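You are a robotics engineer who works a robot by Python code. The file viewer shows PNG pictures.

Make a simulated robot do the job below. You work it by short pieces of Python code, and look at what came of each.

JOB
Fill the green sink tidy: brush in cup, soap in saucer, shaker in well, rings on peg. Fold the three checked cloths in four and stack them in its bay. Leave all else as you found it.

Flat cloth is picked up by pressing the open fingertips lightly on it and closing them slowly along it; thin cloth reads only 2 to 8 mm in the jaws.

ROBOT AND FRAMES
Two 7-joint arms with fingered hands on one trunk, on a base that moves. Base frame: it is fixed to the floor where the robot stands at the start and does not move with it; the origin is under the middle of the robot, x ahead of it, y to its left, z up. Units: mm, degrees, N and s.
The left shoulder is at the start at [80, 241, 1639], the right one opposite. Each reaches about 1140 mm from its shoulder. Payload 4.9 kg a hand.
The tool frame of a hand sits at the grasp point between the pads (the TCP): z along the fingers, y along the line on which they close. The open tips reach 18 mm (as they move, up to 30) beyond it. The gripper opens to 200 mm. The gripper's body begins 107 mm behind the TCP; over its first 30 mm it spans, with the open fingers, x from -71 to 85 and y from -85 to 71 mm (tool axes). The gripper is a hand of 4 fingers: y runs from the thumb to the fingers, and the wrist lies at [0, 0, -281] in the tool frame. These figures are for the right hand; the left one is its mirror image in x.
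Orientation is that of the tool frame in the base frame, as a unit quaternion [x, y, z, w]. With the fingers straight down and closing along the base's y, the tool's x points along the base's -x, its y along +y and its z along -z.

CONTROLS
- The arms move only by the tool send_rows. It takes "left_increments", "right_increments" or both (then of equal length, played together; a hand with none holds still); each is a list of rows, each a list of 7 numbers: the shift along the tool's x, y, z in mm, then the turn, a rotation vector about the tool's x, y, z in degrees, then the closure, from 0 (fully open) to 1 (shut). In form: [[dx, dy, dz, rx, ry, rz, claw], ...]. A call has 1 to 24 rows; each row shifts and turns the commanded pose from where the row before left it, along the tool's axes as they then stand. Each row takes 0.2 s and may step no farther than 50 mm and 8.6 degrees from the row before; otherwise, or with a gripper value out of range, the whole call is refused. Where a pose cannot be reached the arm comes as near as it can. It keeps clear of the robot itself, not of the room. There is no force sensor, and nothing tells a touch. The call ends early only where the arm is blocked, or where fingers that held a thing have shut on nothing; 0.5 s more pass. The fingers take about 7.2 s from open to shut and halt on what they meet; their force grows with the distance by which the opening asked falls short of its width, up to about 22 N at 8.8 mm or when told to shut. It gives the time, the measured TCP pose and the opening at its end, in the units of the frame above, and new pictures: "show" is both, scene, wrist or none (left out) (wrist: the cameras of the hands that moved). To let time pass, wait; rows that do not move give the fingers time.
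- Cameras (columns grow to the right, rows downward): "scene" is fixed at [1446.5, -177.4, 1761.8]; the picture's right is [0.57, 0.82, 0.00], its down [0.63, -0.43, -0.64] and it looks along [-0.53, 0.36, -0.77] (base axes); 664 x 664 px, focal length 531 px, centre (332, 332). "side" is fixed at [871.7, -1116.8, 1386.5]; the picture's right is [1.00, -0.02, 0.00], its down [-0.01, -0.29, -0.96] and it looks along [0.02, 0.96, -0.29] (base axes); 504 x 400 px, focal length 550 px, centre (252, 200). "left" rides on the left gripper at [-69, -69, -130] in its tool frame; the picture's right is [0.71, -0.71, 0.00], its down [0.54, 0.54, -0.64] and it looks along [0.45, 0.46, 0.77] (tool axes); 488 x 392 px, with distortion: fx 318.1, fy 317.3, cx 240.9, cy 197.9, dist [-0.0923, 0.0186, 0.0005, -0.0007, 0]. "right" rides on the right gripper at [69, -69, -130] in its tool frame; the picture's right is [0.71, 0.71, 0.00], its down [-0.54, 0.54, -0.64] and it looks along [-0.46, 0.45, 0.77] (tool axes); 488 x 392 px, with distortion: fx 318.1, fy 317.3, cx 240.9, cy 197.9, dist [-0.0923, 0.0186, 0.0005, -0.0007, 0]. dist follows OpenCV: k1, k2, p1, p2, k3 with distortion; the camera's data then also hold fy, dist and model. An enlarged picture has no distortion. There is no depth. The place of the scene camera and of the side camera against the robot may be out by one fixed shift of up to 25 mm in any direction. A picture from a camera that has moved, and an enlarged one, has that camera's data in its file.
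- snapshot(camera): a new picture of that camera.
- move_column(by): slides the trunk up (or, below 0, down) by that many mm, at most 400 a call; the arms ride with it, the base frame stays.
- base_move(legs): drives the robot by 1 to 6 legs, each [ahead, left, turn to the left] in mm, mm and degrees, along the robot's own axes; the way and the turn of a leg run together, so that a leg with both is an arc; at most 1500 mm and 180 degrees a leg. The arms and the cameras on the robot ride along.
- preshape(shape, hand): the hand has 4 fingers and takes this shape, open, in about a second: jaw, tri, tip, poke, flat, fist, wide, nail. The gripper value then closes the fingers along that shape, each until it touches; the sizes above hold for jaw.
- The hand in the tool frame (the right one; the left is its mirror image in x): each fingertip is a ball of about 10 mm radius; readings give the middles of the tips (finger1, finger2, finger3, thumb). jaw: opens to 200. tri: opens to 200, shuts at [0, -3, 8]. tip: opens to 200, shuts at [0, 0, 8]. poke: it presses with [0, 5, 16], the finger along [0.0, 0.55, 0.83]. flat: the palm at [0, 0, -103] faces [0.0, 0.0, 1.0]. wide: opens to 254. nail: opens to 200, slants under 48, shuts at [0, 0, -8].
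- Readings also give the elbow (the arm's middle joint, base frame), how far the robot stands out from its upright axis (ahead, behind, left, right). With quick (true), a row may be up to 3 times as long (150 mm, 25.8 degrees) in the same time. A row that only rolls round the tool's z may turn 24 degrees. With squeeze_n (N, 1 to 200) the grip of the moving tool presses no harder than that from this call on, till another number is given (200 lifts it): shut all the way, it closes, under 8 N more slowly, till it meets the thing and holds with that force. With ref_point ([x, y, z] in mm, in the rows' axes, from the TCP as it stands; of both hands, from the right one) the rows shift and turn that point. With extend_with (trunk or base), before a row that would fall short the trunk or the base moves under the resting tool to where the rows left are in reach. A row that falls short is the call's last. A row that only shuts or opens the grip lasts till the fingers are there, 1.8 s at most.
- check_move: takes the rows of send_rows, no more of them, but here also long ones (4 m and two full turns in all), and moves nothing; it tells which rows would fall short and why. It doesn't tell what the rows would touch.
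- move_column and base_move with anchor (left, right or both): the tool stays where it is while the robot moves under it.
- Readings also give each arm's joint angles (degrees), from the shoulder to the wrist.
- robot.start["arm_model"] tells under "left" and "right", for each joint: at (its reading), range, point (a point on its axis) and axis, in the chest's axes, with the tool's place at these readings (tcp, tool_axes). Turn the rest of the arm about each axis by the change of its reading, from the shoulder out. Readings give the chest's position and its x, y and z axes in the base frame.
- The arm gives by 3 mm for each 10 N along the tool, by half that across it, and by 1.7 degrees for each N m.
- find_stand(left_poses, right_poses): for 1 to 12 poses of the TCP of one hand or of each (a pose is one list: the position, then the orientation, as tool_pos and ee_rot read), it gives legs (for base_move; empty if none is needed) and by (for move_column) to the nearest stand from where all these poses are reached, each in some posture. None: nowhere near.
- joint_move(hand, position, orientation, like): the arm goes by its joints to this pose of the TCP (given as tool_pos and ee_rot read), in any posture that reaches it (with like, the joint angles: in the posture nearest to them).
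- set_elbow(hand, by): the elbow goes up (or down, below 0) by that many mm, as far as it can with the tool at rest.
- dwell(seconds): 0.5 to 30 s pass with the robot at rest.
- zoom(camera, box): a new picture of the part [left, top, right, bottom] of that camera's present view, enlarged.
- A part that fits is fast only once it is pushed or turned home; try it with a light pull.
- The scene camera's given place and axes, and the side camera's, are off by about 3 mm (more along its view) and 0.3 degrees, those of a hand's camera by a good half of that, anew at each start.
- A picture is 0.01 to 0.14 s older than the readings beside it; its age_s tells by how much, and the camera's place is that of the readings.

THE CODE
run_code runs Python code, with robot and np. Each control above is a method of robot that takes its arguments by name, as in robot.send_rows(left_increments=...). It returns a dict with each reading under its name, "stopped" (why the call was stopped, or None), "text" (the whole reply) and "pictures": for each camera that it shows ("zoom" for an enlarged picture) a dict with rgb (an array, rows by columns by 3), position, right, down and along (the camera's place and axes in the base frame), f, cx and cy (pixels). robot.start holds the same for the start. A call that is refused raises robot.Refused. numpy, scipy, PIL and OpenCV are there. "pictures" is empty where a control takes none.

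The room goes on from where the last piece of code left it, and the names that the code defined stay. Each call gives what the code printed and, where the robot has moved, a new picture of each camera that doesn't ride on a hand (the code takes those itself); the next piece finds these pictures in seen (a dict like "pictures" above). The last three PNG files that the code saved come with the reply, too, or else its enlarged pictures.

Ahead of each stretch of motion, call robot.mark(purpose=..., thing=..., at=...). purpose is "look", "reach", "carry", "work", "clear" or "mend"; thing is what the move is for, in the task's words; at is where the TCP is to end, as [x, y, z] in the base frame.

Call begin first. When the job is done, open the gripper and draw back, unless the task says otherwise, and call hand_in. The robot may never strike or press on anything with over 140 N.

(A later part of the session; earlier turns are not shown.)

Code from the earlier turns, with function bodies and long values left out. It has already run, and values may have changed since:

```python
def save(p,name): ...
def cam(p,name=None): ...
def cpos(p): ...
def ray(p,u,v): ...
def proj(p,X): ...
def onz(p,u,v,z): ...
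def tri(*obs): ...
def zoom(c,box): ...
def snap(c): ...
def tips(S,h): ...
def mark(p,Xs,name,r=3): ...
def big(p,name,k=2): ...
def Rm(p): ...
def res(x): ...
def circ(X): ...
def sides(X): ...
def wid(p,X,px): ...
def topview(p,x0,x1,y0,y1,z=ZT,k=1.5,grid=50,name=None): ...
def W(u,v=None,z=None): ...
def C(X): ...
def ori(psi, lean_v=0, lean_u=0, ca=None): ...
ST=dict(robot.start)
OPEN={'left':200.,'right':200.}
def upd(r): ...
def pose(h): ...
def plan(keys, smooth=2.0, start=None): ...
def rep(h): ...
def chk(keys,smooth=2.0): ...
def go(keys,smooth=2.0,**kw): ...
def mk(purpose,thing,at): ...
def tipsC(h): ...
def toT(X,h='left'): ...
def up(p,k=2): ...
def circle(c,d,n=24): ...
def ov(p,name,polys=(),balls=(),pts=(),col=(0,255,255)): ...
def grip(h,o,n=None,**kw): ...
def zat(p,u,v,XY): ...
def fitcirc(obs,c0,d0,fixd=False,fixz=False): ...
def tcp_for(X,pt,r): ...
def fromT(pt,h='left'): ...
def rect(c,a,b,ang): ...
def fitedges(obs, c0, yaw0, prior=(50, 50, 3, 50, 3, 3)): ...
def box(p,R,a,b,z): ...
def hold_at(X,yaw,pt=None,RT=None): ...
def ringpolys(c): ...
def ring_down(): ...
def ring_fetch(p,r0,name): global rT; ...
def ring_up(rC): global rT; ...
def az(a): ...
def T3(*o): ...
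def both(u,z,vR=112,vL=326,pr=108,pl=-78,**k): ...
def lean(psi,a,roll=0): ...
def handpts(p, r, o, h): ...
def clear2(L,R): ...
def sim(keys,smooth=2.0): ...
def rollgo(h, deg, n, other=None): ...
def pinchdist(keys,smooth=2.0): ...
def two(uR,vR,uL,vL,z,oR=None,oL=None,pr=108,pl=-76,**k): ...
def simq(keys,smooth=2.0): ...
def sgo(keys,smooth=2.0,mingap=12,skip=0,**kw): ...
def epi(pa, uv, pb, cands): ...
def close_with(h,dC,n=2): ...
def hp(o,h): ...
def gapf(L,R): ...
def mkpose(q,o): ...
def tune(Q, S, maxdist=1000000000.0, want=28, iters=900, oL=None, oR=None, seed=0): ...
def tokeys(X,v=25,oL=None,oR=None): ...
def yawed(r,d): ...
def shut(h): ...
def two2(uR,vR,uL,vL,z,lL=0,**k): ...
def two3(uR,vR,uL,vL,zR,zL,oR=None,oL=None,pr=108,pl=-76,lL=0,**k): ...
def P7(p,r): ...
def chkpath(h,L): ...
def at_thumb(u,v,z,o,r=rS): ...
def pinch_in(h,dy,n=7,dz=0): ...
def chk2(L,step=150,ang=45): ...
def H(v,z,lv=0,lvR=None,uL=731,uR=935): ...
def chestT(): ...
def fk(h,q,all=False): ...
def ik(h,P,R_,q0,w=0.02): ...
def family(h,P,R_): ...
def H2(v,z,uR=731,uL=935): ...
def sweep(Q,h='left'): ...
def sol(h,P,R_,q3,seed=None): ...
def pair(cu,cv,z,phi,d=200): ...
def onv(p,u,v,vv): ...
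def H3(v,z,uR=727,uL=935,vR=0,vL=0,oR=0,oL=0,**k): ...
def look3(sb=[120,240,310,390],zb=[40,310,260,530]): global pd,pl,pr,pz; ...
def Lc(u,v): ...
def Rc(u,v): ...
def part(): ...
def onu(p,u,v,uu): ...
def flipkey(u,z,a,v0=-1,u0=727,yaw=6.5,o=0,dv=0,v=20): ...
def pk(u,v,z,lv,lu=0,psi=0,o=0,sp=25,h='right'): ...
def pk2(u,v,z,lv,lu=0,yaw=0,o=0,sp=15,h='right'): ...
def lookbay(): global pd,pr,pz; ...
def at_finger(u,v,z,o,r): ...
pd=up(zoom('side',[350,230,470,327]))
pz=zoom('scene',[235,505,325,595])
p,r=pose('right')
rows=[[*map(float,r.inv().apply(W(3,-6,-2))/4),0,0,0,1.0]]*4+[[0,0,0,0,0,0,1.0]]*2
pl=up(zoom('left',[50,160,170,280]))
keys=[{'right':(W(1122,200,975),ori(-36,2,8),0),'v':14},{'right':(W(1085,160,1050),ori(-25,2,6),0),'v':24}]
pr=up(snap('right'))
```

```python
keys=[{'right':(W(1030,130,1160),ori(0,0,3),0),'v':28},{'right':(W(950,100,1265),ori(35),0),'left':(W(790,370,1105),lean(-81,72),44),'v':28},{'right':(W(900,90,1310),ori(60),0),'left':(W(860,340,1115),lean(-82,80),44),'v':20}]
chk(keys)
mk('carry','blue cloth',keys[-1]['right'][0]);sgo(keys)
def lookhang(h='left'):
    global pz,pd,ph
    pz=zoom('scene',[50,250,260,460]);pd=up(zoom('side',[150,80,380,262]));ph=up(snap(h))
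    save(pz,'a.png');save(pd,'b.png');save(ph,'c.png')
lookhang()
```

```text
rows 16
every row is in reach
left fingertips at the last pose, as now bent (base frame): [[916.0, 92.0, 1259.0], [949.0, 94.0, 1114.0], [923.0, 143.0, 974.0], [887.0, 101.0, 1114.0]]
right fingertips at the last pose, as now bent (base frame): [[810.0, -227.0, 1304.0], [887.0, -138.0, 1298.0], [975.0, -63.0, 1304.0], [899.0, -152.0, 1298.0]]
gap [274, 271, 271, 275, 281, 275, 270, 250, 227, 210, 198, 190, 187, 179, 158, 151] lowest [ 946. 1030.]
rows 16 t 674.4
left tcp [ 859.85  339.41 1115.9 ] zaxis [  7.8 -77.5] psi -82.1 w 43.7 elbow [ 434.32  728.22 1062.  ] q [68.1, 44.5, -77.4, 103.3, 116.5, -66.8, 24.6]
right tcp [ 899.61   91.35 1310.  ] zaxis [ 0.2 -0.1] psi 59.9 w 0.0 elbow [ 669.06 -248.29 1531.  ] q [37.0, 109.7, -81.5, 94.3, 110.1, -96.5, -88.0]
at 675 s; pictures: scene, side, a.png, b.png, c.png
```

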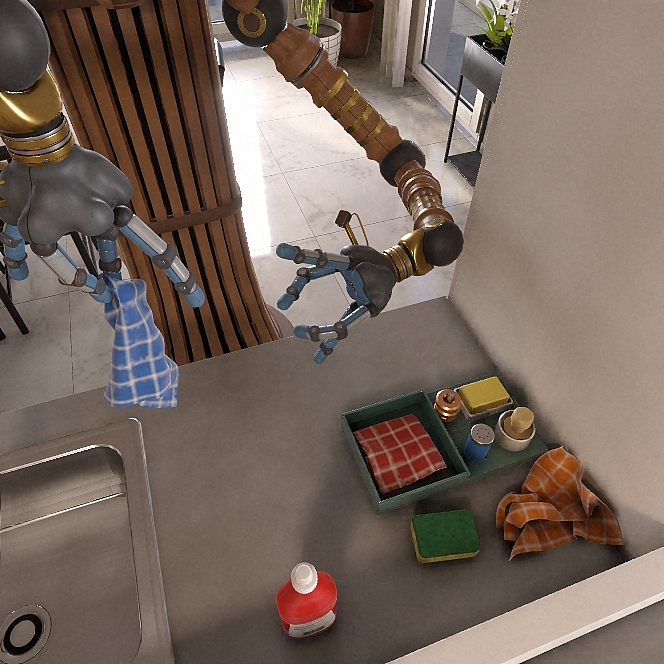

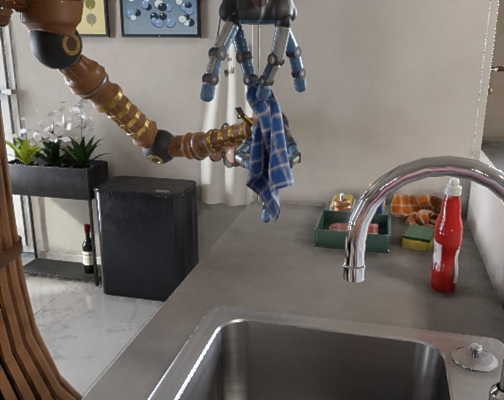

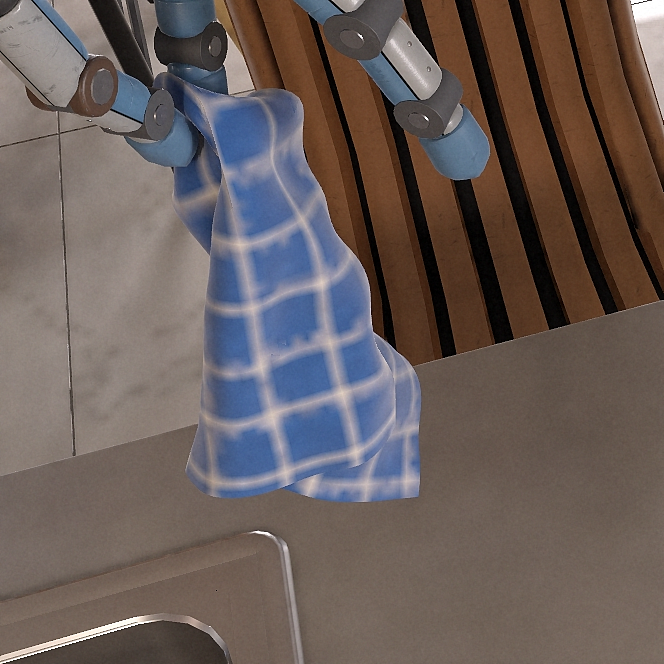

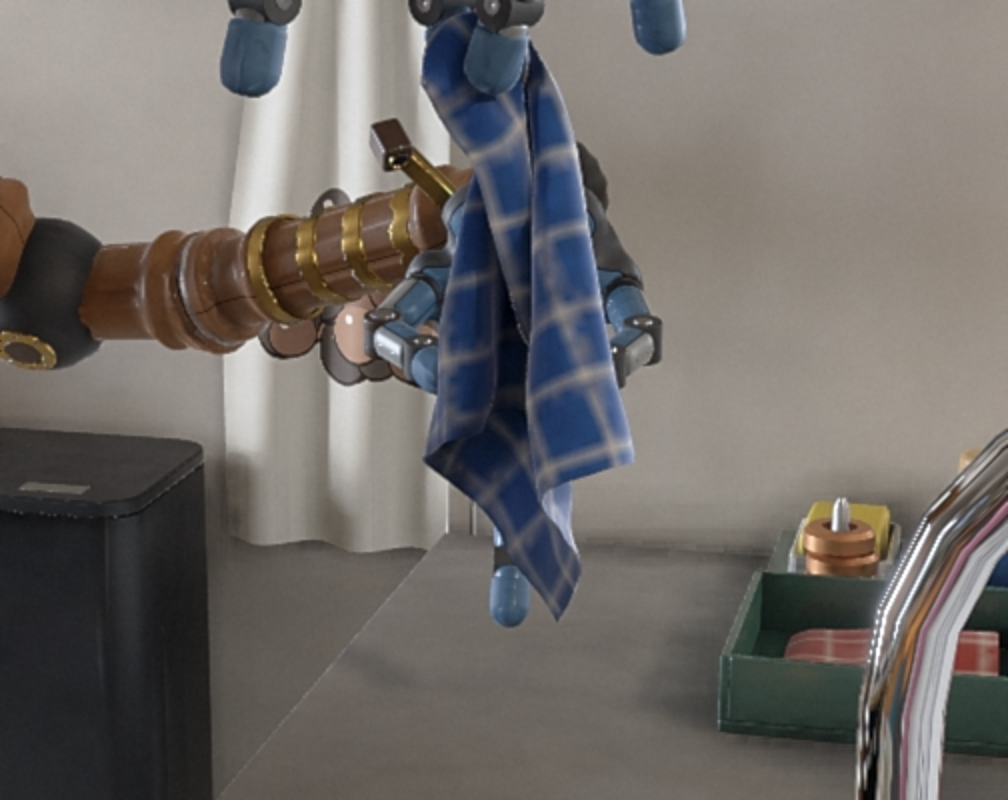

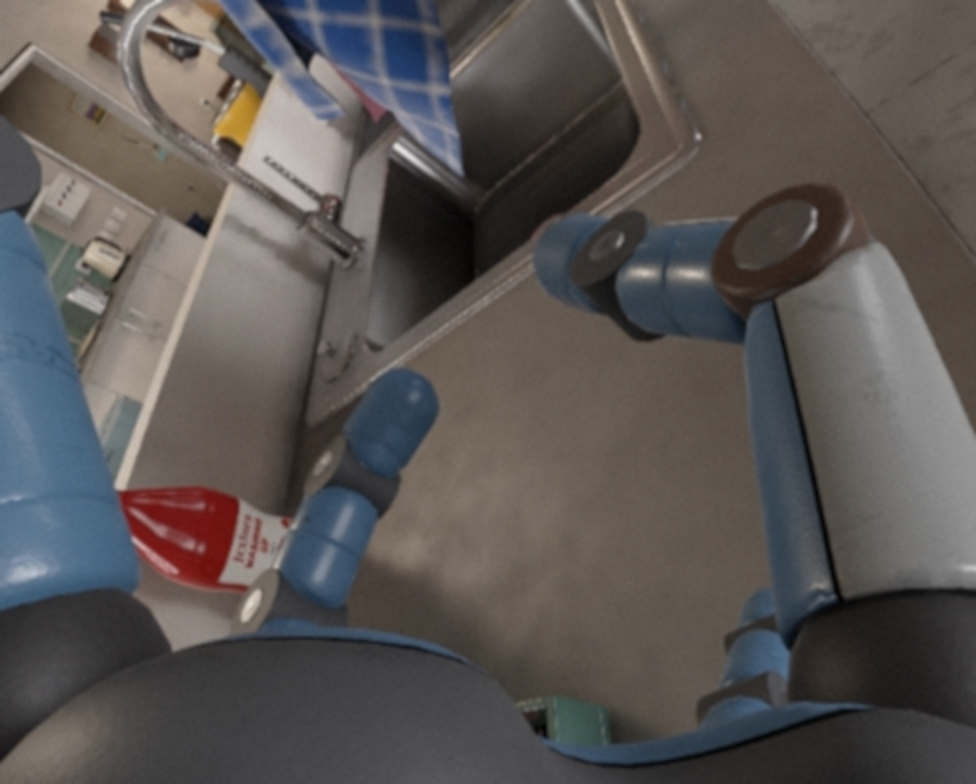

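```python
K=T3((pz,419,496),(pd,557,621),(ph,463,177))
pl2=up(zoom('left',[150,0,280,105]));save(pl2,'a.png')
La=[(463,177),(430,150),(400,122),(370,95),(320,55),(280,20)]
print('A')
for uv in[(420,460),(420,420),(421,380),(395,348)]: epi(pz,uv,ph,La)
Lb=[(463,177),(455,130),(449,80),(437,0)]
print('B')
for uv in[(390,499),(355,502),(320,499),(295,491)]: epi(pz,uv,ph,Lb)
```

```text
[ 929.34  125.1  1054.83] [3.9, 1.4, 4.7]
A
0.1 [ 921.07  132.39 1066.89] [455.03 170.48]
0.0 [ 918.07  138.78 1094.68] [420.69 141.31]
0.0 [ 914.06  145.2  1119.71] [387.59 110.83]
0.0 [ 916.83  139.52 1151.09] [333.79  66.03]
B
0.1 [ 929.16  113.29 1052.9 ] [462.72 175.38]
0.1 [ 927.92   97.09 1057.13] [459.14 154.31]
0.1 [ 924.94   82.05 1063.36] [455.28 131.62]
0.0 [ 920.78   72.2  1069.45] [452.93 112.76]
at 676 s; pictures: a.png
```

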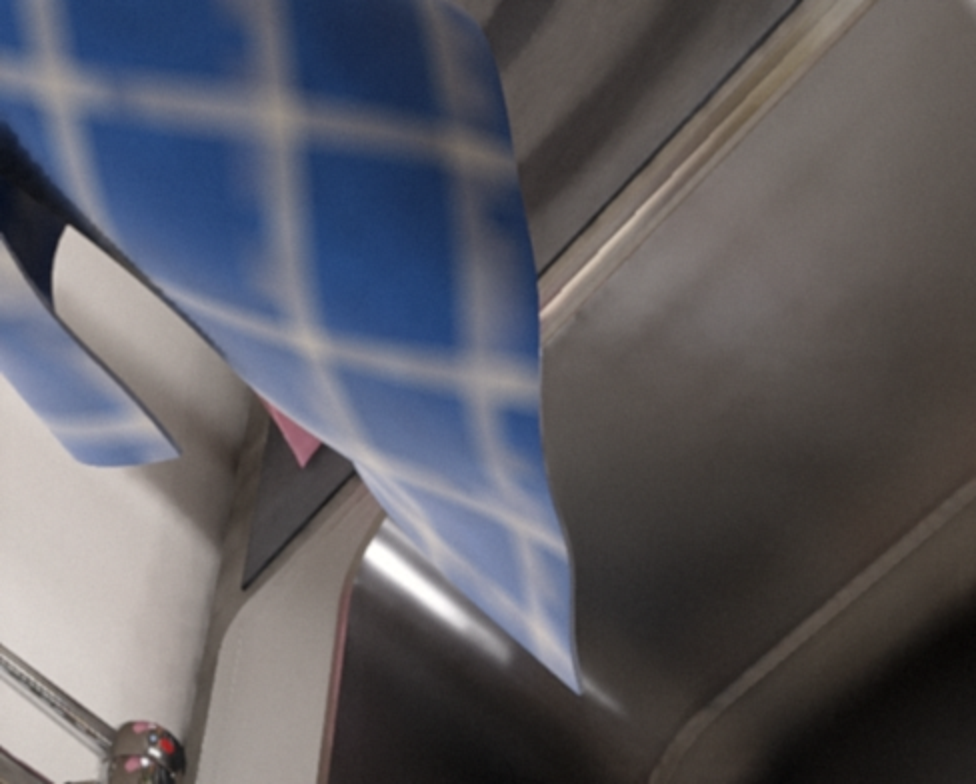

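```python
pz=zoom('scene',[100,340,200,440]);pd=up(zoom('side',[230,160,320,232]));ph=up(zoom('left',[150,0,280,105]))
save(pz,'a.png');save(pd,'b.png');save(ph,'c.png')
```

```text
at 676 s; pictures: a.png, b.png, c.png
```

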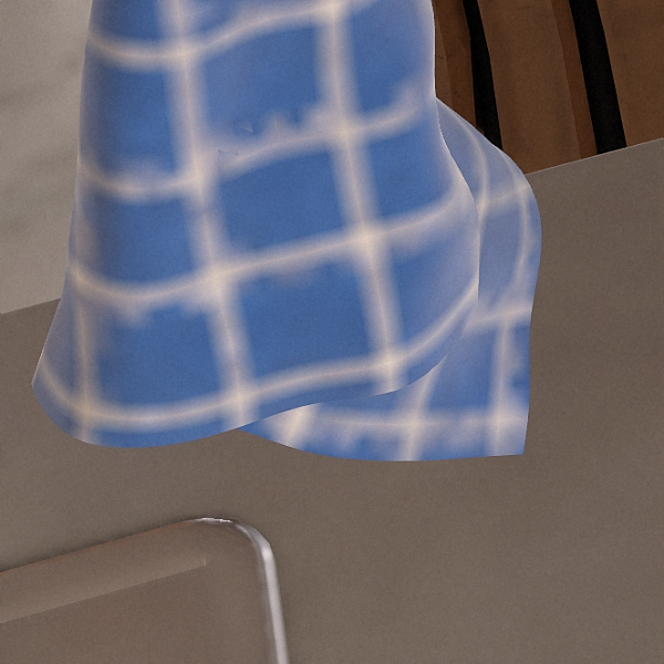

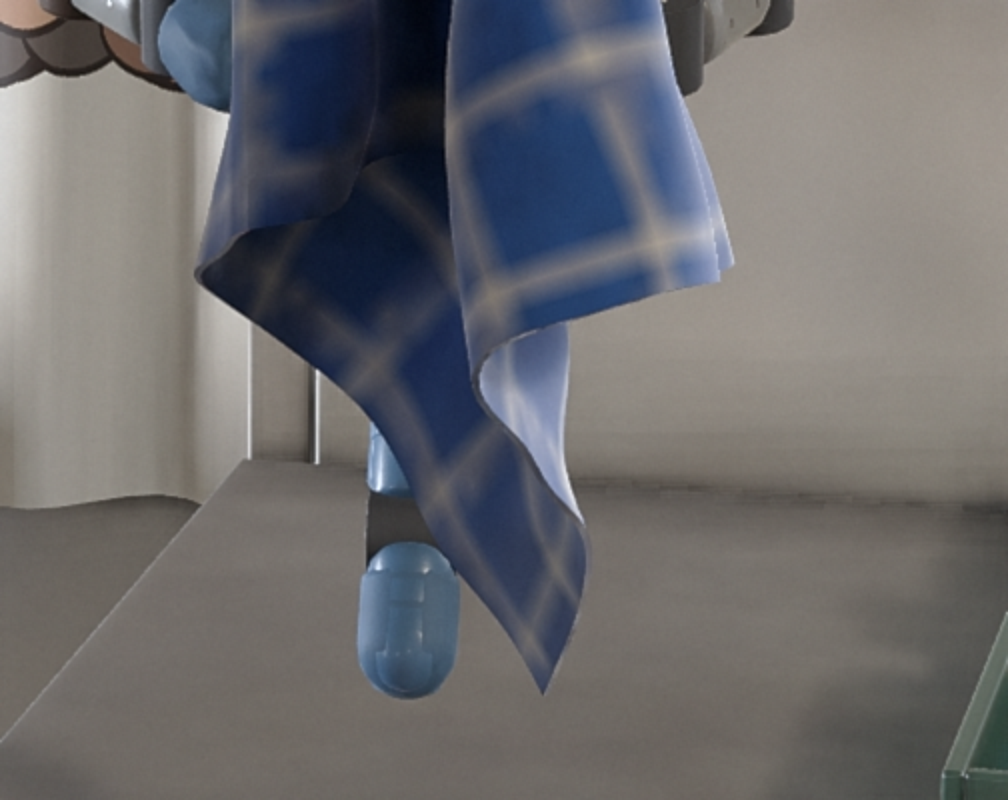

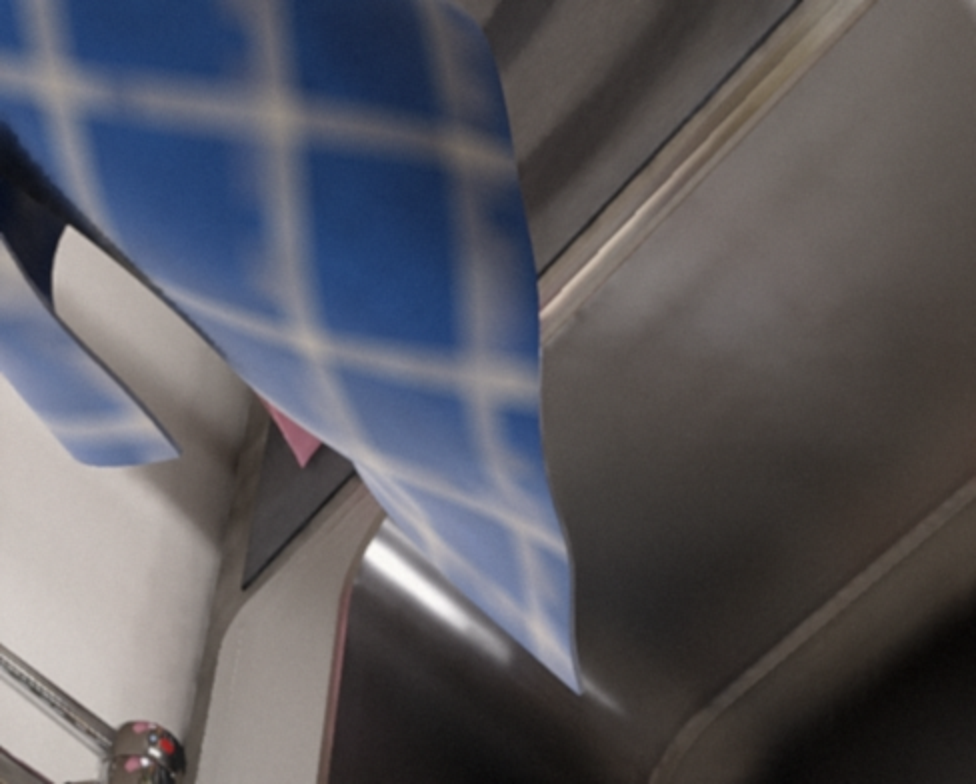

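```python
K=T3((pz,523,454),(pd,543,694),(ph,581,694))
T3((pz,523,454),(pd,543,694));T3((pd,543,694),(ph,581,694))
La=[(543,694),(490,610),(430,530),(375,420),(300,358),(200,275)]
print('A')
for uv in[(529,390),(531,320),(541,240),(525,180)]: epi(pz,uv,pd,La)
for uv in[(575,560),(545,450),(535,270),(505,100)]: epi(ph,uv,pd,La)
Lb=[(543,694),(570,640),(588,570),(583,525),(545,480),(480,390)]
print('B')
for uv in[(470,457),(410,461),(340,457),(280,443),(243,430)]: epi(pz,uv,pd,Lb)
print('crossings');T3((pz,505,422),(pd,537,655),(ph,538,635));T3((pz,512,318),(pd,438,497),(ph,518,515));T3((pz,417,418),(pd,558,575))
```

```text
[ 934.    121.2  1055.01] [0.3, 0.2, 0.4]
[ 934.19  121.36 1055.01] [0.1, 0.1]
[ 933.93  120.95 1055.11] [0.2, 0.2]
A
0.1 [ 924.75  126.62 1065.7 ] [497.31 621.59]
0.1 [ 913.64  131.32 1077.3 ] [440.34 543.79]
0.1 [ 902.68  138.52 1091.82] [388.28 446.55]
0.0 [ 892.41  138.66 1102.31] [331.03 383.66]
0.0 [ 909.42  137.68 1079.53] [424.31 518.62]
0.0 [ 898.04  142.43 1096.25] [367.24 413.59]
0.0 [ 884.    132.95 1111.4 ] [275.86 337.97]
0.1 [ 875.71  117.52 1125.  ] [206.9  280.72]
B
0.0 [ 940.16  111.12 1067.97] [568.14 643.72]
0.0 [ 944.06   99.43 1078.59] [578.69 606.21]
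0.0 [ 947.43   86.82 1092.25] [585.93 551.38]
0.1 [ 946.7    76.46 1102.26] [571.21 511.03]
0.1 [ 944.63   70.21 1107.84] [551.55 487.76]
crossings
[ 932.36  118.72 1065.  ] [1.6, 2.3, 1.7]
[ 915.25  127.55 1086.01] [2.3, 1.5, 0.8]
[ 938.42  103.28 1083.42] [1.6, 1.6]
at 676 s; pictures: none, as the robot has not moved
```

```python
r=lean(-50,113,8);g=W(928,115,1125);P=g-r.apply([0,0,10])
pR,rR=pose('right')
keys=[{'left':(P-r.apply([0,0,110])+W(0,20,15),lean(-56,106,6),42),'right':(pR+W(0,0,45),rR,0),'v':30},{'left':(P-r.apply([0,0,60]),r,42),'v':25}]
chk(keys+[{'left':(P,r,42)}]);sim(keys+[{'left':(P,r,42)}])
print(C(P-r.apply([0,0,110])+r.apply([0,0,-281])),C(P-r.apply([0,0,60])+r.apply([0,0,-281])))
```

```text
rows 11
every row is in reach
left fingertips at the last pose, as now bent (base frame): [[876.0, -69.0, 1247.0], [954.0, -112.0, 1128.0], [960.0, -152.0, 982.0], [899.0, -142.0, 1119.0]]
right fingertips at the last pose, as now bent (base frame): [[810.0, -227.0, 1349.0], [888.0, -136.0, 1343.0], [974.0, -63.0, 1349.0], [899.0, -151.0, 1343.0]]
gap [149, 148, 150, 155, 163, 169, 166, 159, 135, 109, 100] lowest [ 940. 1294.]
[690.73 397.76 968.32] [720.32 362.51 987.85]
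at 676 s; pictures: scene, side
```

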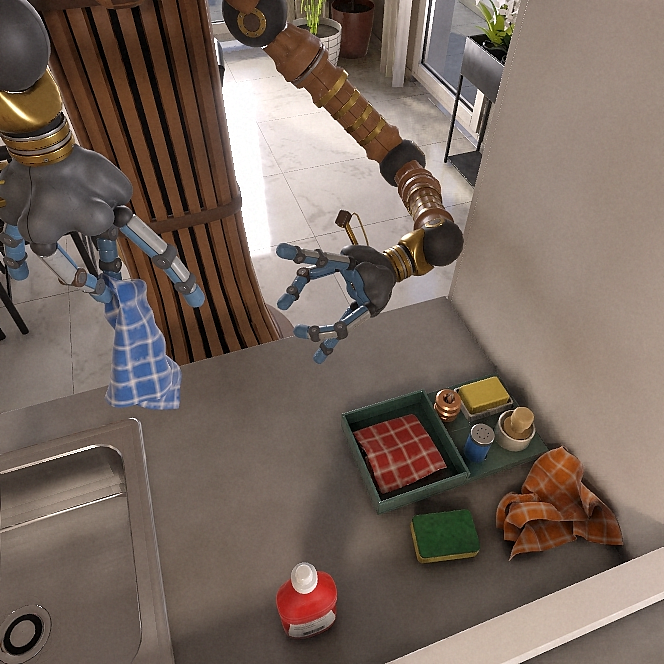

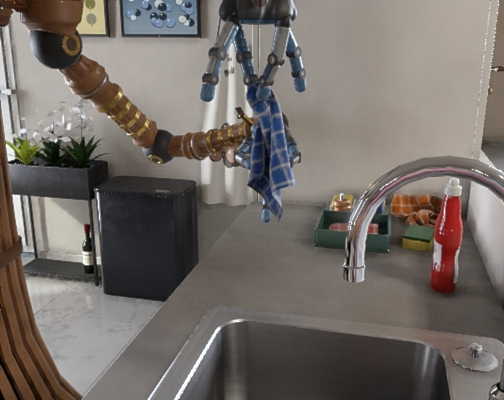

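```python
keys=keys+[{'left':(P,r,42),'v':18}]
mk('reach','blue cloth corner',P);sgo(keys)
ph=up(zoom('left',[100,40,400,280]));pz=zoom('scene',[100,320,220,440]);save(ph,'a.png');save(pz,'b.png')
```

```text
gap [149, 148, 150, 155, 164, 169, 166, 159, 145, 130, 115, 104, 100] lowest [ 940. 1294.]
rows 13 t 678.8
left tcp [ 922.16  121.93 1120.6 ] zaxis [ 36.1 -45. ] psi -47.0 w 42.5 elbow [344.63 321.14 946.  ] q [96.1, -15.6, -99.8, 102.4, 92.3, -49.8, -8.3]
right tcp [ 900.     91.04 1355.  ] zaxis [-0.  -0.2] psi 59.8 w 0.0 elbow [ 664.02 -237.22 1555.  ] q [36.2, 112.8, -79.7, 90.9, 113.0, -99.3, -89.3]
at 679 s; pictures: scene, side, a.png, b.png
```

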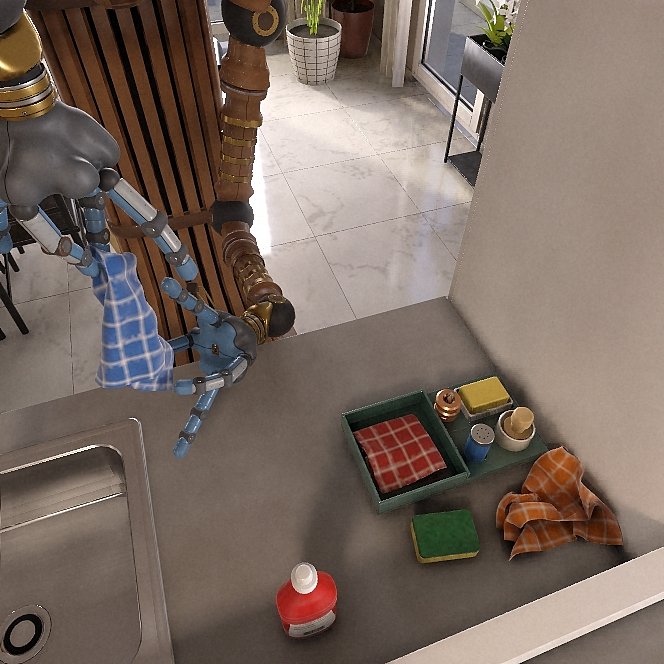

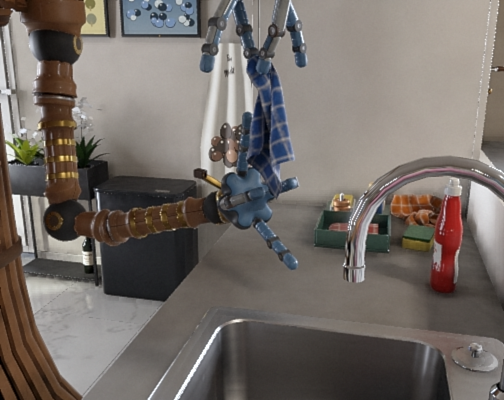

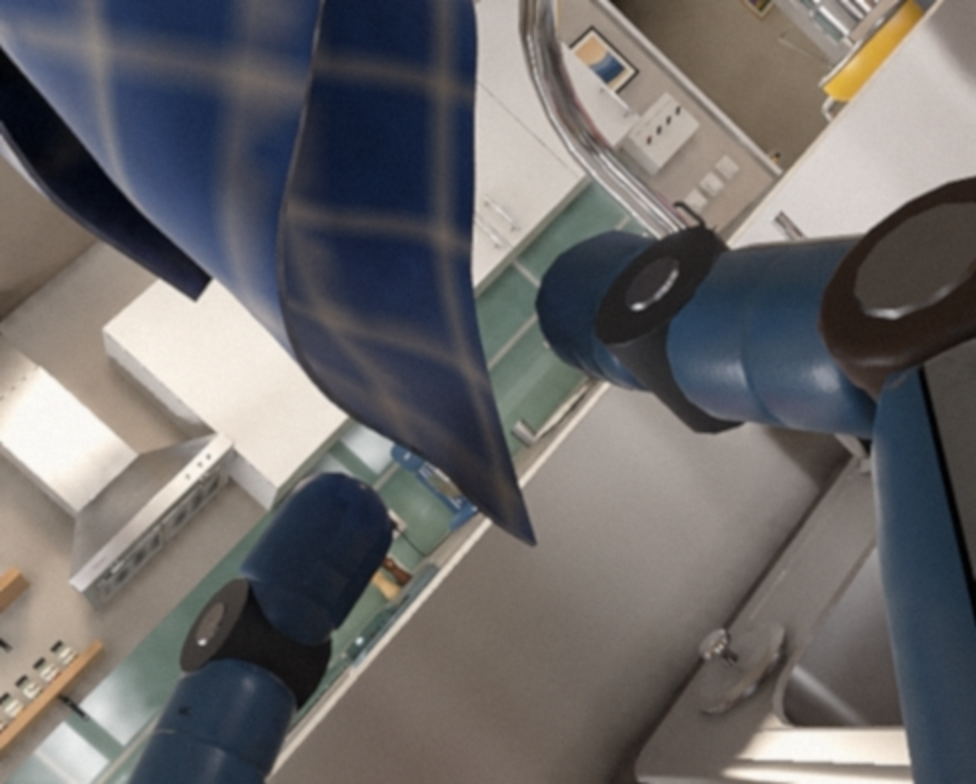

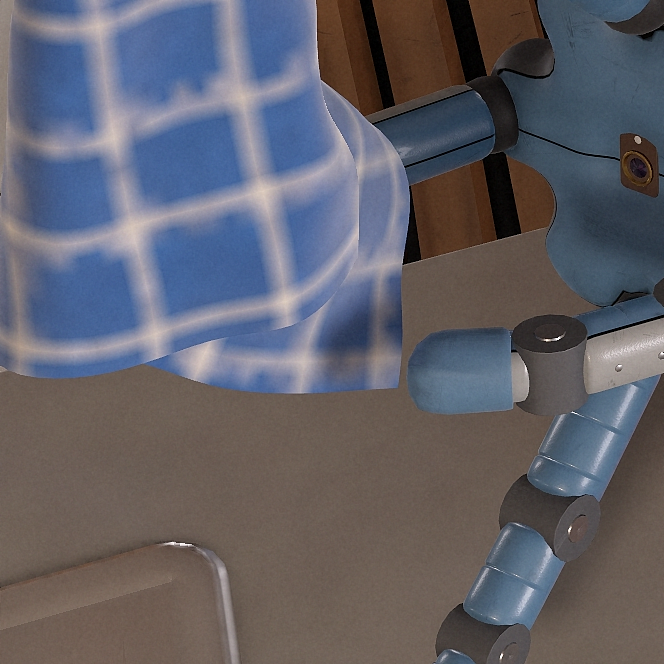

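```python
shut('left')
ph=up(zoom('left',[100,40,400,280]));pz=zoom('scene',[100,320,220,440]);save(ph,'a.png');save(pz,'b.png')
Q=[[910,150,1165,-58,90,8, 900,45,1335,66,5,0],
   [898,168,1225,-68,55,4, 898,0,1285,76,18,0],
   [888,160,1275,-76,22,0, 895,-10,1225,84,32,0],
   [885,150,1292,-78,4,0, 892,-10,1175,88,42,0]]
S=[[12,15,15,10,10,10, 15,15,15,12,8,10]]*3+[[3,5,0,6,4,0, 15,15,15,10,10,12]]
X=tune(Q,S,maxdist=212,want=26,iters=1100)
keys=tokeys(X,v=28,oL=0,oR=0)
pinchdist(keys);chk(keys);sim(keys)
```

```text
shut None 681.3 0.0 [[-130.7, 0.1, -1.2], [-0.1, 6.5, 12.3], [134.0, 0.4, -4.1], [0.0, -10.8, 12.1]]
[ 36.2  25.7 211. ]
[[ 908  150 1160  -57   85    6  903   42 1324   59   11    6]
 [ 903  173 1214  -59   49    3  890   -8 1292   87   26   -8]
 [ 900  161 1270  -70   23  -11  896  -10 1220   84   31   -4]
 [ 884  151 1292  -79    3    0  886   -8 1162   93   42   -5]]
dist [218, 207, 195, 186, 181, 177, 176, 177, 179, 180, 173, 165, 165, 170, 177, 186, 194, 197]
rows 18
left hand would fall short: row 5, 6, 7, 8, 9, 10, 11, 12, 13, 14 (row 5: joint 1 at its end (1 is at the shoulder); short by 6.0 mm and 3.0 degrees; the last pose is in reach with the trunk moved by 150.0 mm; with extend_with the robot looks for a place from which the rows are in reach)
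left fingertips at the last pose, as now bent (base frame): [[885.0, -206.0, 1296.0], [900.0, -84.0, 1280.0], [901.0, 33.0, 1279.0], [882.0, -83.0, 1280.0]]
right fingertips at the last pose, as now bent (base frame): [[847.0, -319.0, 1080.0], [847.0, -225.0, 1155.0], [863.0, -147.0, 1235.0], [865.0, -230.0, 1154.0]]
gap [101, 89, 77, 71, 63, 46, 32, 26, 28, 32, 28, 27, 35, 37, 32, 28, 27, 27] lowest [ 971. 1070.]
at 684 s; pictures: scene, side, a.png, b.png
```

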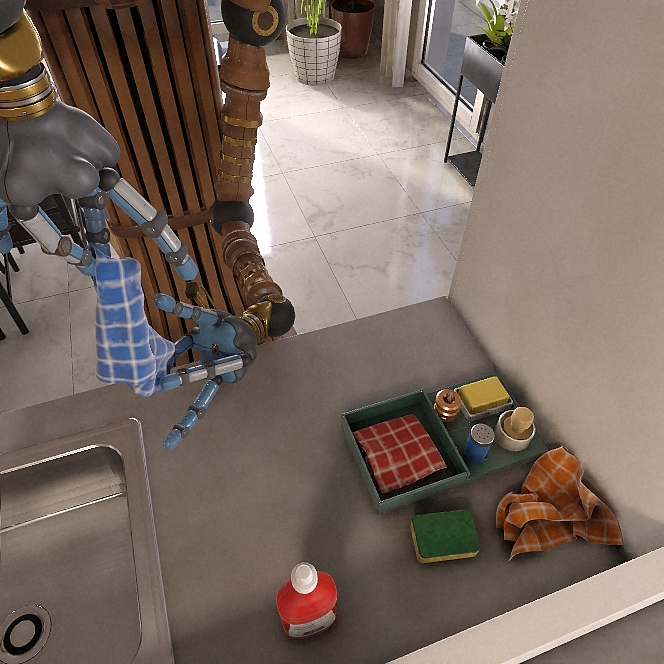

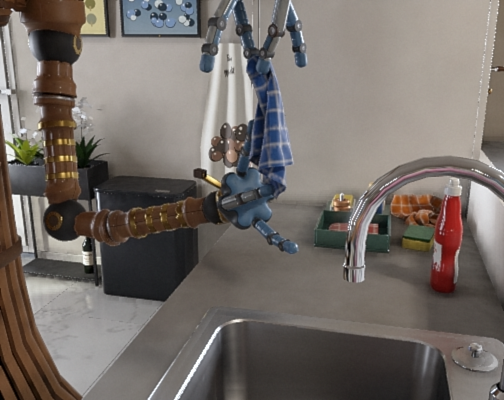

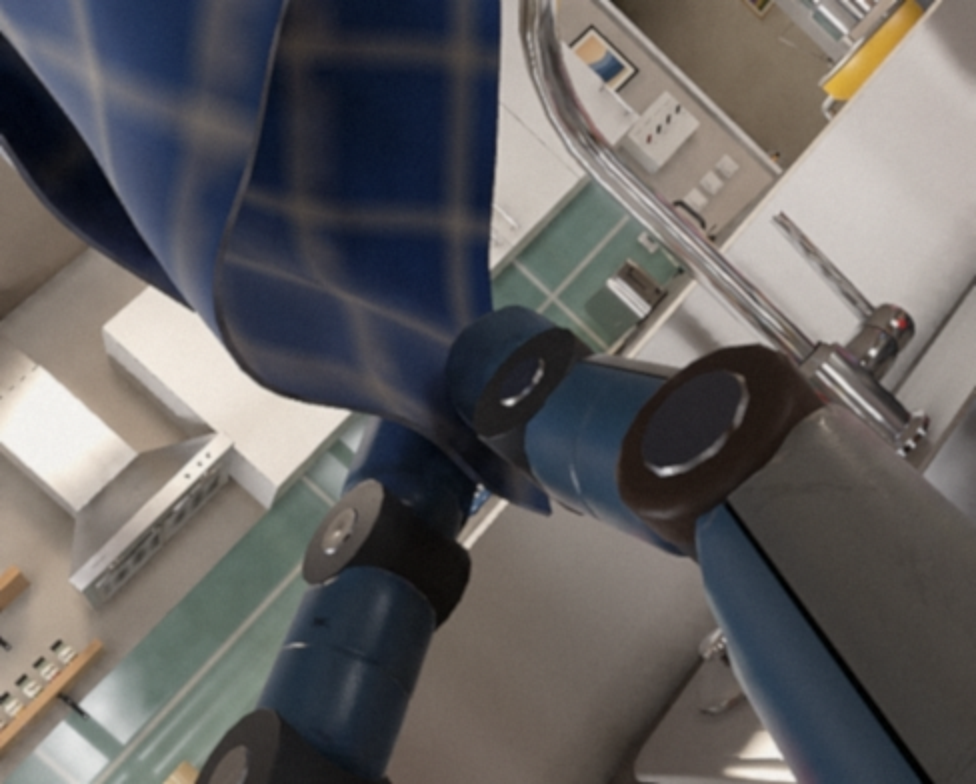

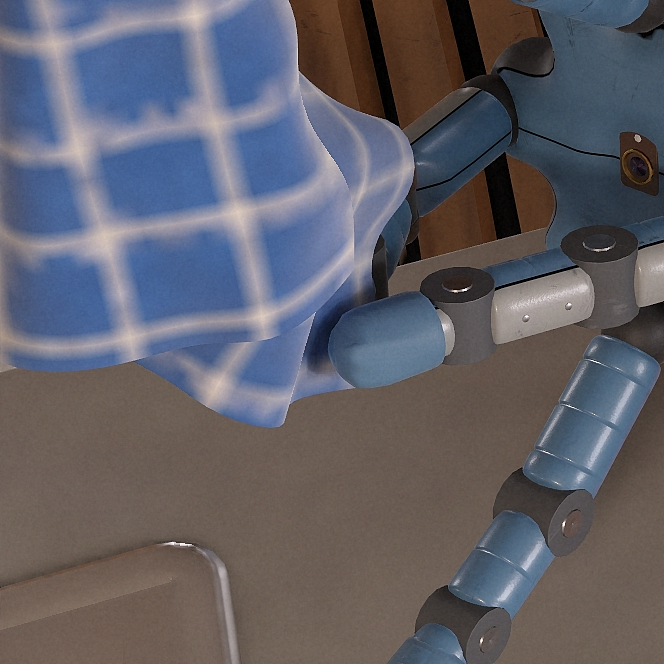

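```python
family('left',*pose('left'))
for name,L in {'a':[(W(915,135,1125),lean(-80,92,5)),(W(900,165,1170),lean(-88,68,0)),(W(895,165,1240),lean(-82,35,0)),(W(885,150,1292),lean(-78,4,0))],
 'b':[(W(915,140,1120),lean(-95,100,5)),(W(900,165,1150),lean(-100,70,0)),(W(895,165,1230),lean(-90,35,0)),(W(885,150,1292),lean(-78,4,0))],
 'c':[(W(925,135,1130),lean(-70,100,5)),(W(930,165,1170),lean(-80,68,0)),(W(920,165,1240),lean(-82,35,0)),(W(885,150,1292),lean(-78,4,0))]}.items():
    print(name);chk([{'left':(p,r,0),'v':28} for p,r in L])
```

```text
[ 51  17 -80 101 137 -20 -32] [399. 522. 951.]
[ 38   9 -60 101 118 -27 -18] [376. 468. 938.]
[ 21   6 -40 101 112 -31 -15] [368. 445. 936.]
[  3   5 -20 101 109 -33 -14] [364. 430. 935.]
[-16   5   0 101 107 -35 -13] [361. 419. 935.]
[-34   5  20 101 105 -36 -12] [358. 407. 935.]
[-53   6  40 101 103 -39 -11] [355. 392. 936.]
[-70   9  60 101  99 -42 -10] [351. 367. 938.]
[-82  17  80 101  91 -51  -9] [346. 309. 951.]
[-82  39 100 101  75 -75 -12] [ 369.  173. 1023.]
[ -70   67  120  101   50 -104  -27] [ 470.   76. 1185.]
a
rows 18
left hand would fall short: row 4, 5, 6, 7, 8, 9, 11, 13, 14, 15, 16, 17 (row 4: joint 1 at its end (1 is at the shoulder); short by 3.0 mm and 8.0 degrees; the last pose is in reach with the trunk moved by 150.0 mm; with extend_with the robot looks for a place from which the rows are in reach)
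left fingertips at the last pose, as now bent (base frame): [[888.0, -208.0, 1298.0], [901.0, -85.0, 1280.0], [900.0, 31.0, 1278.0], [883.0, -84.0, 1280.0]]
b
rows 21
left hand would fall short: row 3, 4, 5, 6, 7, 8, 10, 11, 14, 15, 18, 19, 20 (row 3: joint 1 at its end (1 is at the shoulder); short by 1.0 mm and 3.0 degrees; the last pose is in reach with the trunk moved by 150.0 mm; with extend_with the robot looks for a place from which the rows are in reach)
left fingertips at the last pose, as now bent (base frame): [[888.0, -208.0, 1298.0], [901.0, -85.0, 1280.0], [900.0, 31.0, 1278.0], [883.0, -84.0, 1280.0]]
c
rows 18
left hand would fall short: row 4, 5, 6, 7, 8, 9, 11, 12, 13, 17 (row 4: joint 1 at its end (1 is at the shoulder); short by 7.0 mm and 7.0 degrees; the last pose is in reach with the trunk moved by 150.0 mm; with extend_with the robot looks for a place from which the rows are in reach)
left fingertips at the last pose, as now bent (base frame): [[888.0, -208.0, 1298.0], [901.0, -85.0, 1280.0], [900.0, 31.0, 1278.0], [883.0, -84.0, 1280.0]]
at 687 s; pictures: scene, side
```

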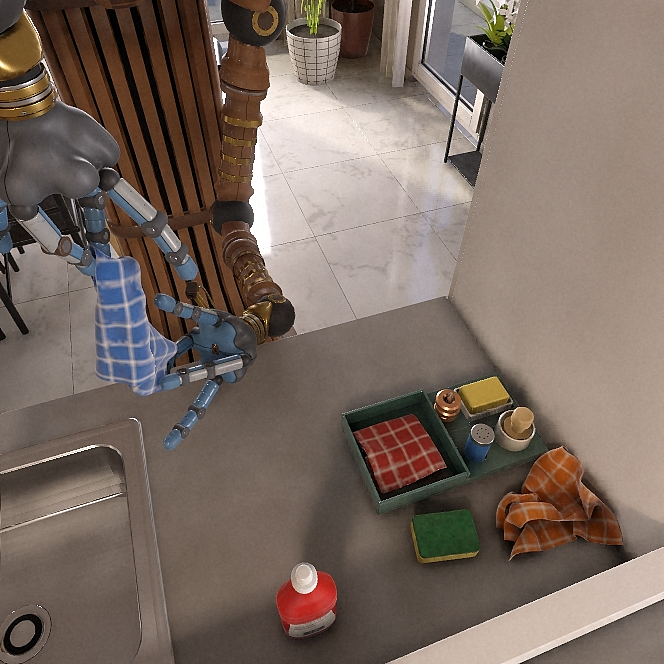

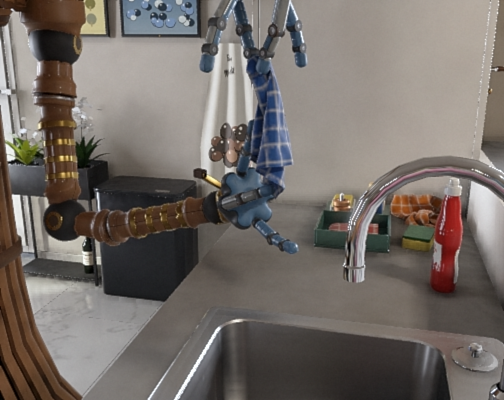

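```python
pL,rL=pose('left')
for name,L in {'a':[(pL-rL.apply([0,0,60]),rL),(pL-rL.apply([0,0,110])+W(0,20,15),lean(-56,106,6)),(W(860,260,1110),lean(-72,88,2)),(W(870,240,1190),lean(-78,50,0)),(W(880,190,1292),lean(-78,4,0))],
 'b':[(pL-rL.apply([0,0,60]),rL),(W(865,200,1110),lean(-62,98,6)),(W(870,210,1150),lean(-74,70,2)),(W(880,190,1292),lean(-78,4,0))]}.items():
    print(name);chk([{'left':(p,r,0),'v':28} for p,r in L])
q0=ST['left_joint angles']
for P_,R_ in[(W(905,160,1160),lean(-62,85,6)),(W(905,150,1140),lean(-66,92,6))]:
    for q3 in(-75,-90):
        q,c=sol('left',P_,R_,q3,seed=[60,35,q3,100,115,-60,15]);print(np.round(q),round(c,2));sweep([q0,q])
```

```text
a
rows 21
every row is in reach
left fingertips at the last pose, as now bent (base frame): [[893.0, -168.0, 1297.0], [907.0, -45.0, 1280.0], [905.0, 71.0, 1278.0], [889.0, -44.0, 1280.0]]
b
rows 19
every row is in reach
left fingertips at the last pose, as now bent (base frame): [[894.0, -168.0, 1297.0], [907.0, -45.0, 1280.0], [906.0, 71.0, 1278.0], [889.0, -44.0, 1280.0]]
[ 52.  34. -75. 116.  75. -41.  52.] 0.0
seg
 tcp [ 915.  121. 1123.] dev 0 sink 0 elb [341. 318. 947.] wr [ 750.  320. 1014.] low 961 maxv 372 gap 100
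 tcp [ 895.  133. 1076.] dev 52 sink 47 elb [325. 377. 933.] wr [ 733.  350. 1003.] low 922 maxv 402 gap 134
 tcp [ 884.  150. 1050.] dev 85 sink 73 elb [325. 439. 929.] wr [ 727.  379. 1010.] low 893 maxv 432 gap 155
 tcp [ 883.  167. 1046.] dev 96 sink 77 elb [340. 498. 935.] wr [ 732.  404. 1033.] low 889 maxv 456 gap 158
 tcp [ 889.  177. 1064.] dev 86 sink 59 elb [371. 551. 951.] wr [ 745.  418. 1072.] low 908 maxv 470 gap 139
 tcp [ 898.  176. 1103.] dev 54 sink 21 elb [413. 593. 977.] wr [ 760.  420. 1123.] low 947 maxv 472 gap 102
 tcp [ 905.  160. 1160.] dev 0 sink -37 elb [ 465.  622. 1011.] wr [ 774.  407. 1184.] low 1005 maxv 459 gap 50
[ 56.  51. -90. 116.  78. -23.  60.] 0.0
seg
 tcp [ 915.  121. 1123.] dev 0 sink 0 elb [341. 318. 947.] wr [ 750.  320. 1014.] low 961 maxv 372 gap 100
 tcp [ 897.  137. 1067.] dev 61 sink 56 elb [325. 398. 931.] wr [ 731.  353. 1000.] low 912 maxv 406 gap 141
 tcp [ 888.  160. 1037.] dev 99 sink 86 elb [328. 480. 932.] wr [ 726.  387. 1007.] low 880 maxv 439 gap 167
 tcp [ 889.  181. 1033.] dev 111 sink 90 elb [351. 558. 950.] wr [ 731.  413. 1031.] low 876 maxv 465 gap 167
 tcp [ 897.  192. 1055.] dev 100 sink 68 elb [391. 626. 984.] wr [ 745.  427. 1071.] low 899 maxv 479 gap 141
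 tcp [ 905.  186. 1099.] dev 62 sink 24 elb [ 443.  677. 1033.] wr [ 761.  425. 1123.] low 944 maxv 477 gap 100
 tcp [ 905.  160. 1160.] dev 0 sink -37 elb [ 503.  708. 1096.] wr [ 774.  407. 1185.] low 1005 maxv 459 gap 50
[ 52.  30. -75. 109.  92. -39.  31.] 0.0
seg
 tcp [ 915.  121. 1123.] dev 0 sink 0 elb [341. 318. 947.] wr [ 750.  320. 1014.] low 961 maxv 372 gap 100
 tcp [ 896.  130. 1079.] dev 49 sink 44 elb [325. 372. 934.] wr [734. 344. 997.] low 925 maxv 396 gap 134
 tcp [ 884.  144. 1053.] dev 80 sink 70 elb [324. 428. 929.] wr [729. 370. 995.] low 897 maxv 422 gap 156
 tcp [ 882.  157. 1047.] dev 91 sink 77 elb [337. 483. 933.] wr [ 735.  393. 1008.] low 890 maxv 445 gap 161
 tcp [ 887.  165. 1060.] dev 81 sink 64 elb [364. 532. 946.] wr [ 750.  409. 1036.] low 902 maxv 461 gap 148
 tcp [ 897.  164. 1091.] dev 51 sink 32 elb [403. 572. 966.] wr [ 770.  414. 1077.] low 934 maxv 466 gap 117
 tcp [ 905.  150. 1140.] dev 0 sink -17 elb [451. 601. 994.] wr [ 791.  406. 1130.] low 983 maxv 459 gap 69
[ 55.  45. -90. 109. 108. -22.  26.] 0.0
seg
 tcp [ 915.  121. 1123.] dev 0 sink 0 elb [341. 318. 947.] wr [ 750.  320. 1014.] low 961 maxv 372 gap 100
 tcp [ 895.  133. 1078.] dev 51 sink 46 elb [325. 391. 932.] wr [733. 346. 994.] low 924 maxv 398 gap 137
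 tcp [ 884.  149. 1052.] dev 83 sink 71 elb [327. 466. 931.] wr [727. 374. 992.] low 896 maxv 426 gap 160
 tcp [ 882.  164. 1046.] dev 94 sink 77 elb [347. 537. 944.] wr [ 733.  399. 1006.] low 889 maxv 451 gap 166
 tcp [ 888.  172. 1060.] dev 83 sink 63 elb [383. 600. 971.] wr [ 749.  415. 1034.] low 903 maxv 467 gap 150
 tcp [ 897.  169. 1092.] dev 52 sink 31 elb [ 431.  649. 1011.] wr [ 770.  418. 1077.] low 935 maxv 470 gap 117
 tcp [ 905.  150. 1140.] dev 0 sink -17 elb [ 488.  682. 1062.] wr [ 791.  406. 1130.] low 983 maxv 459 gap 69
at 690 s; pictures: scene, side
```

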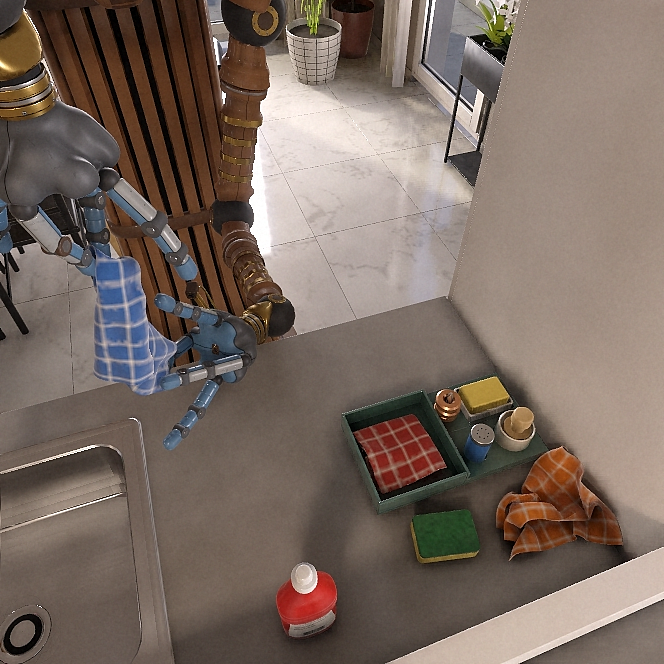

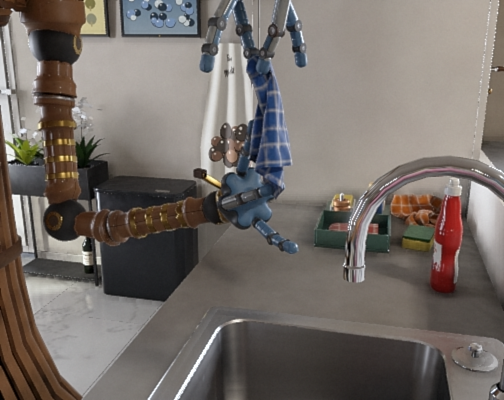

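```python
b=C(pL-rL.apply([0,0,60]))
Q=[[*b,-50,113,8, 885,105,1312,62,3,0],
   [865,200,1110,-62,98,6, 880,100,1295,66,8,0],
   [870,210,1150,-74,70,2, 885,55,1275,72,16,0],
   [878,200,1235,-76,32,0, 888,25,1230,82,30,0],
   [882,180,1292,-78,4,0, 886,22,1165,92,42,-5]]
S=[[0]*6+[12,12,12,10,6,8]]*2+[[5,5,8,4,4,4,15,15,15,12,8,10],[10,10,12,8,8,8,15,15,15,12,8,10],[3,5,0,6,4,0, 15,15,15,10,10,12]]
X=tune(Q,S,maxdist=214,want=26,iters=900)
keys=tokeys(X,v=28,oL=0,oR=0)
pinchdist(keys);chk(keys);sim(keys)
```

```text
[ 43.3  25.1 215. ]
[[ 886  164 1097  -50  113    8  886  109 1295   63    5    3]
 [ 865  200 1110  -62   98    6  879   96 1294   67    9    2]
 [ 874  210 1147  -76   70    1  885   53 1282   69   17    3]
 [ 877  209 1237  -75   46    2  893   12 1226   70   28    8]
 [ 881  183 1292  -80    6    0  887   13 1152   94   41    2]]
dist [218, 207, 194, 190, 192, 193, 192, 191, 191, 185, 176, 175, 180, 184, 186, 192, 201, 209, 213]
rows 19
every row is in reach
left fingertips at the last pose, as now bent (base frame): [[889.0, -174.0, 1301.0], [906.0, -53.0, 1280.0], [909.0, 63.0, 1273.0], [888.0, -51.0, 1280.0]]
right fingertips at the last pose, as now bent (base frame): [[840.0, -297.0, 1071.0], [854.0, -205.0, 1144.0], [883.0, -128.0, 1223.0], [871.0, -211.0, 1142.0]]
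gap [103, 97, 92, 92, 95, 88, 76, 66, 57, 44, 29, 28, 33, 30, 25, 27, 31, 36, 38] lowest [ 944. 1060.]
at 692 s; pictures: scene, side
```

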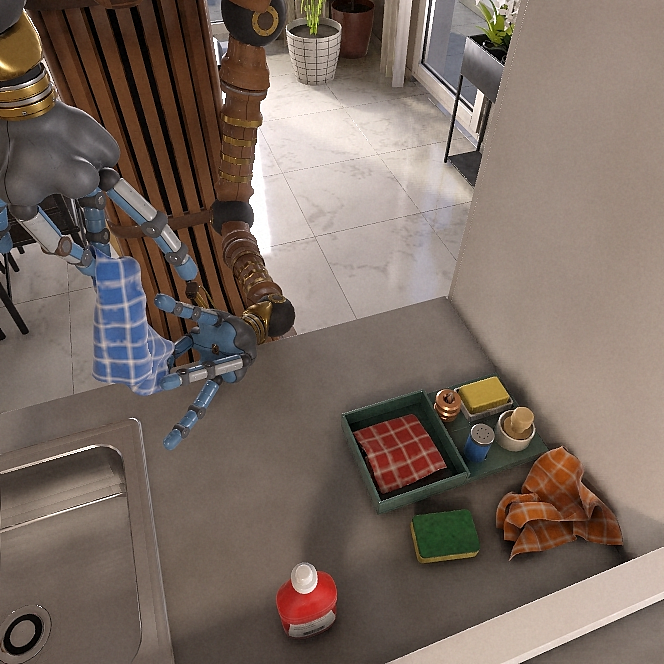

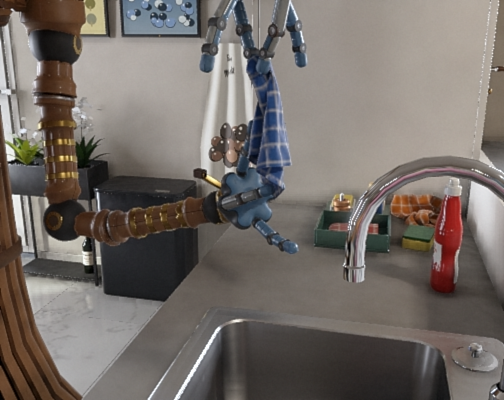

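```python
mk('work','blue cloth',keys[-1]['left'][0]);r_=sgo(keys)
assert not r_['stopped']
p,r=pose('right')
keys=[{'right':(p+W(0,8,-6),r,34)},{'right':(p+W(-8,-65,-8),lean(92,48,0),44),'v':25},{'right':(W(850,-115,1120),lean(85,62,0),44),'v':30}]
mk('clear','blue cloth',keys[-1]['right'][0]);sgo(keys)
upd(robot.dwell(seconds=1.0))
pz=zoom('scene',[90,250,290,450]);pd=up(zoom('side',[150,80,380,262]));ph=up(zoom('right',[90,10,330,200]))
save(pz,'a.png');save(pd,'b.png');save(ph,'c.png')
```

```text
gap [103, 97, 92, 92, 95, 88, 76, 66, 57, 44, 29, 28, 33, 30, 25, 27, 31, 36, 38] lowest [ 944. 1060.]
rows 19 t 697.0
left tcp [ 881.59  183.32 1292.1 ] zaxis [ 1.1 -6.2] psi -79.6 w 0.0 elbow [ 708.52  578.08 1446.  ] q [21.2, 97.5, -72.5, 92.0, 99.5, -100.6, 82.0]
right tcp [ 887.28   14.13 1151.6 ] zaxis [-2.7 41.2] psi 92.1 w 0.0 elbow [ 562.56 -391.75 1269.  ] q [60.8, 75.2, -77.7, 101.8, 110.4, -79.6, -140.6]
gap [19, 20, 20, 21, 22, 23, 24, 25, 26, 30, 51, 84, 111, 121] lowest [1262.  986.]
rows 14 t 701.0
right tcp [ 850.3  -116.39 1119.8 ] zaxis [ 4.6 61.4] psi 85.1 w 44.5 elbow [ 425.38 -412.98 1157.  ] q [79.6, 59.4, -75.9, 98.9, 118.1, -82.6, -157.2]
at 703 s; pictures: scene, side, a.png, b.png, c.png
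```

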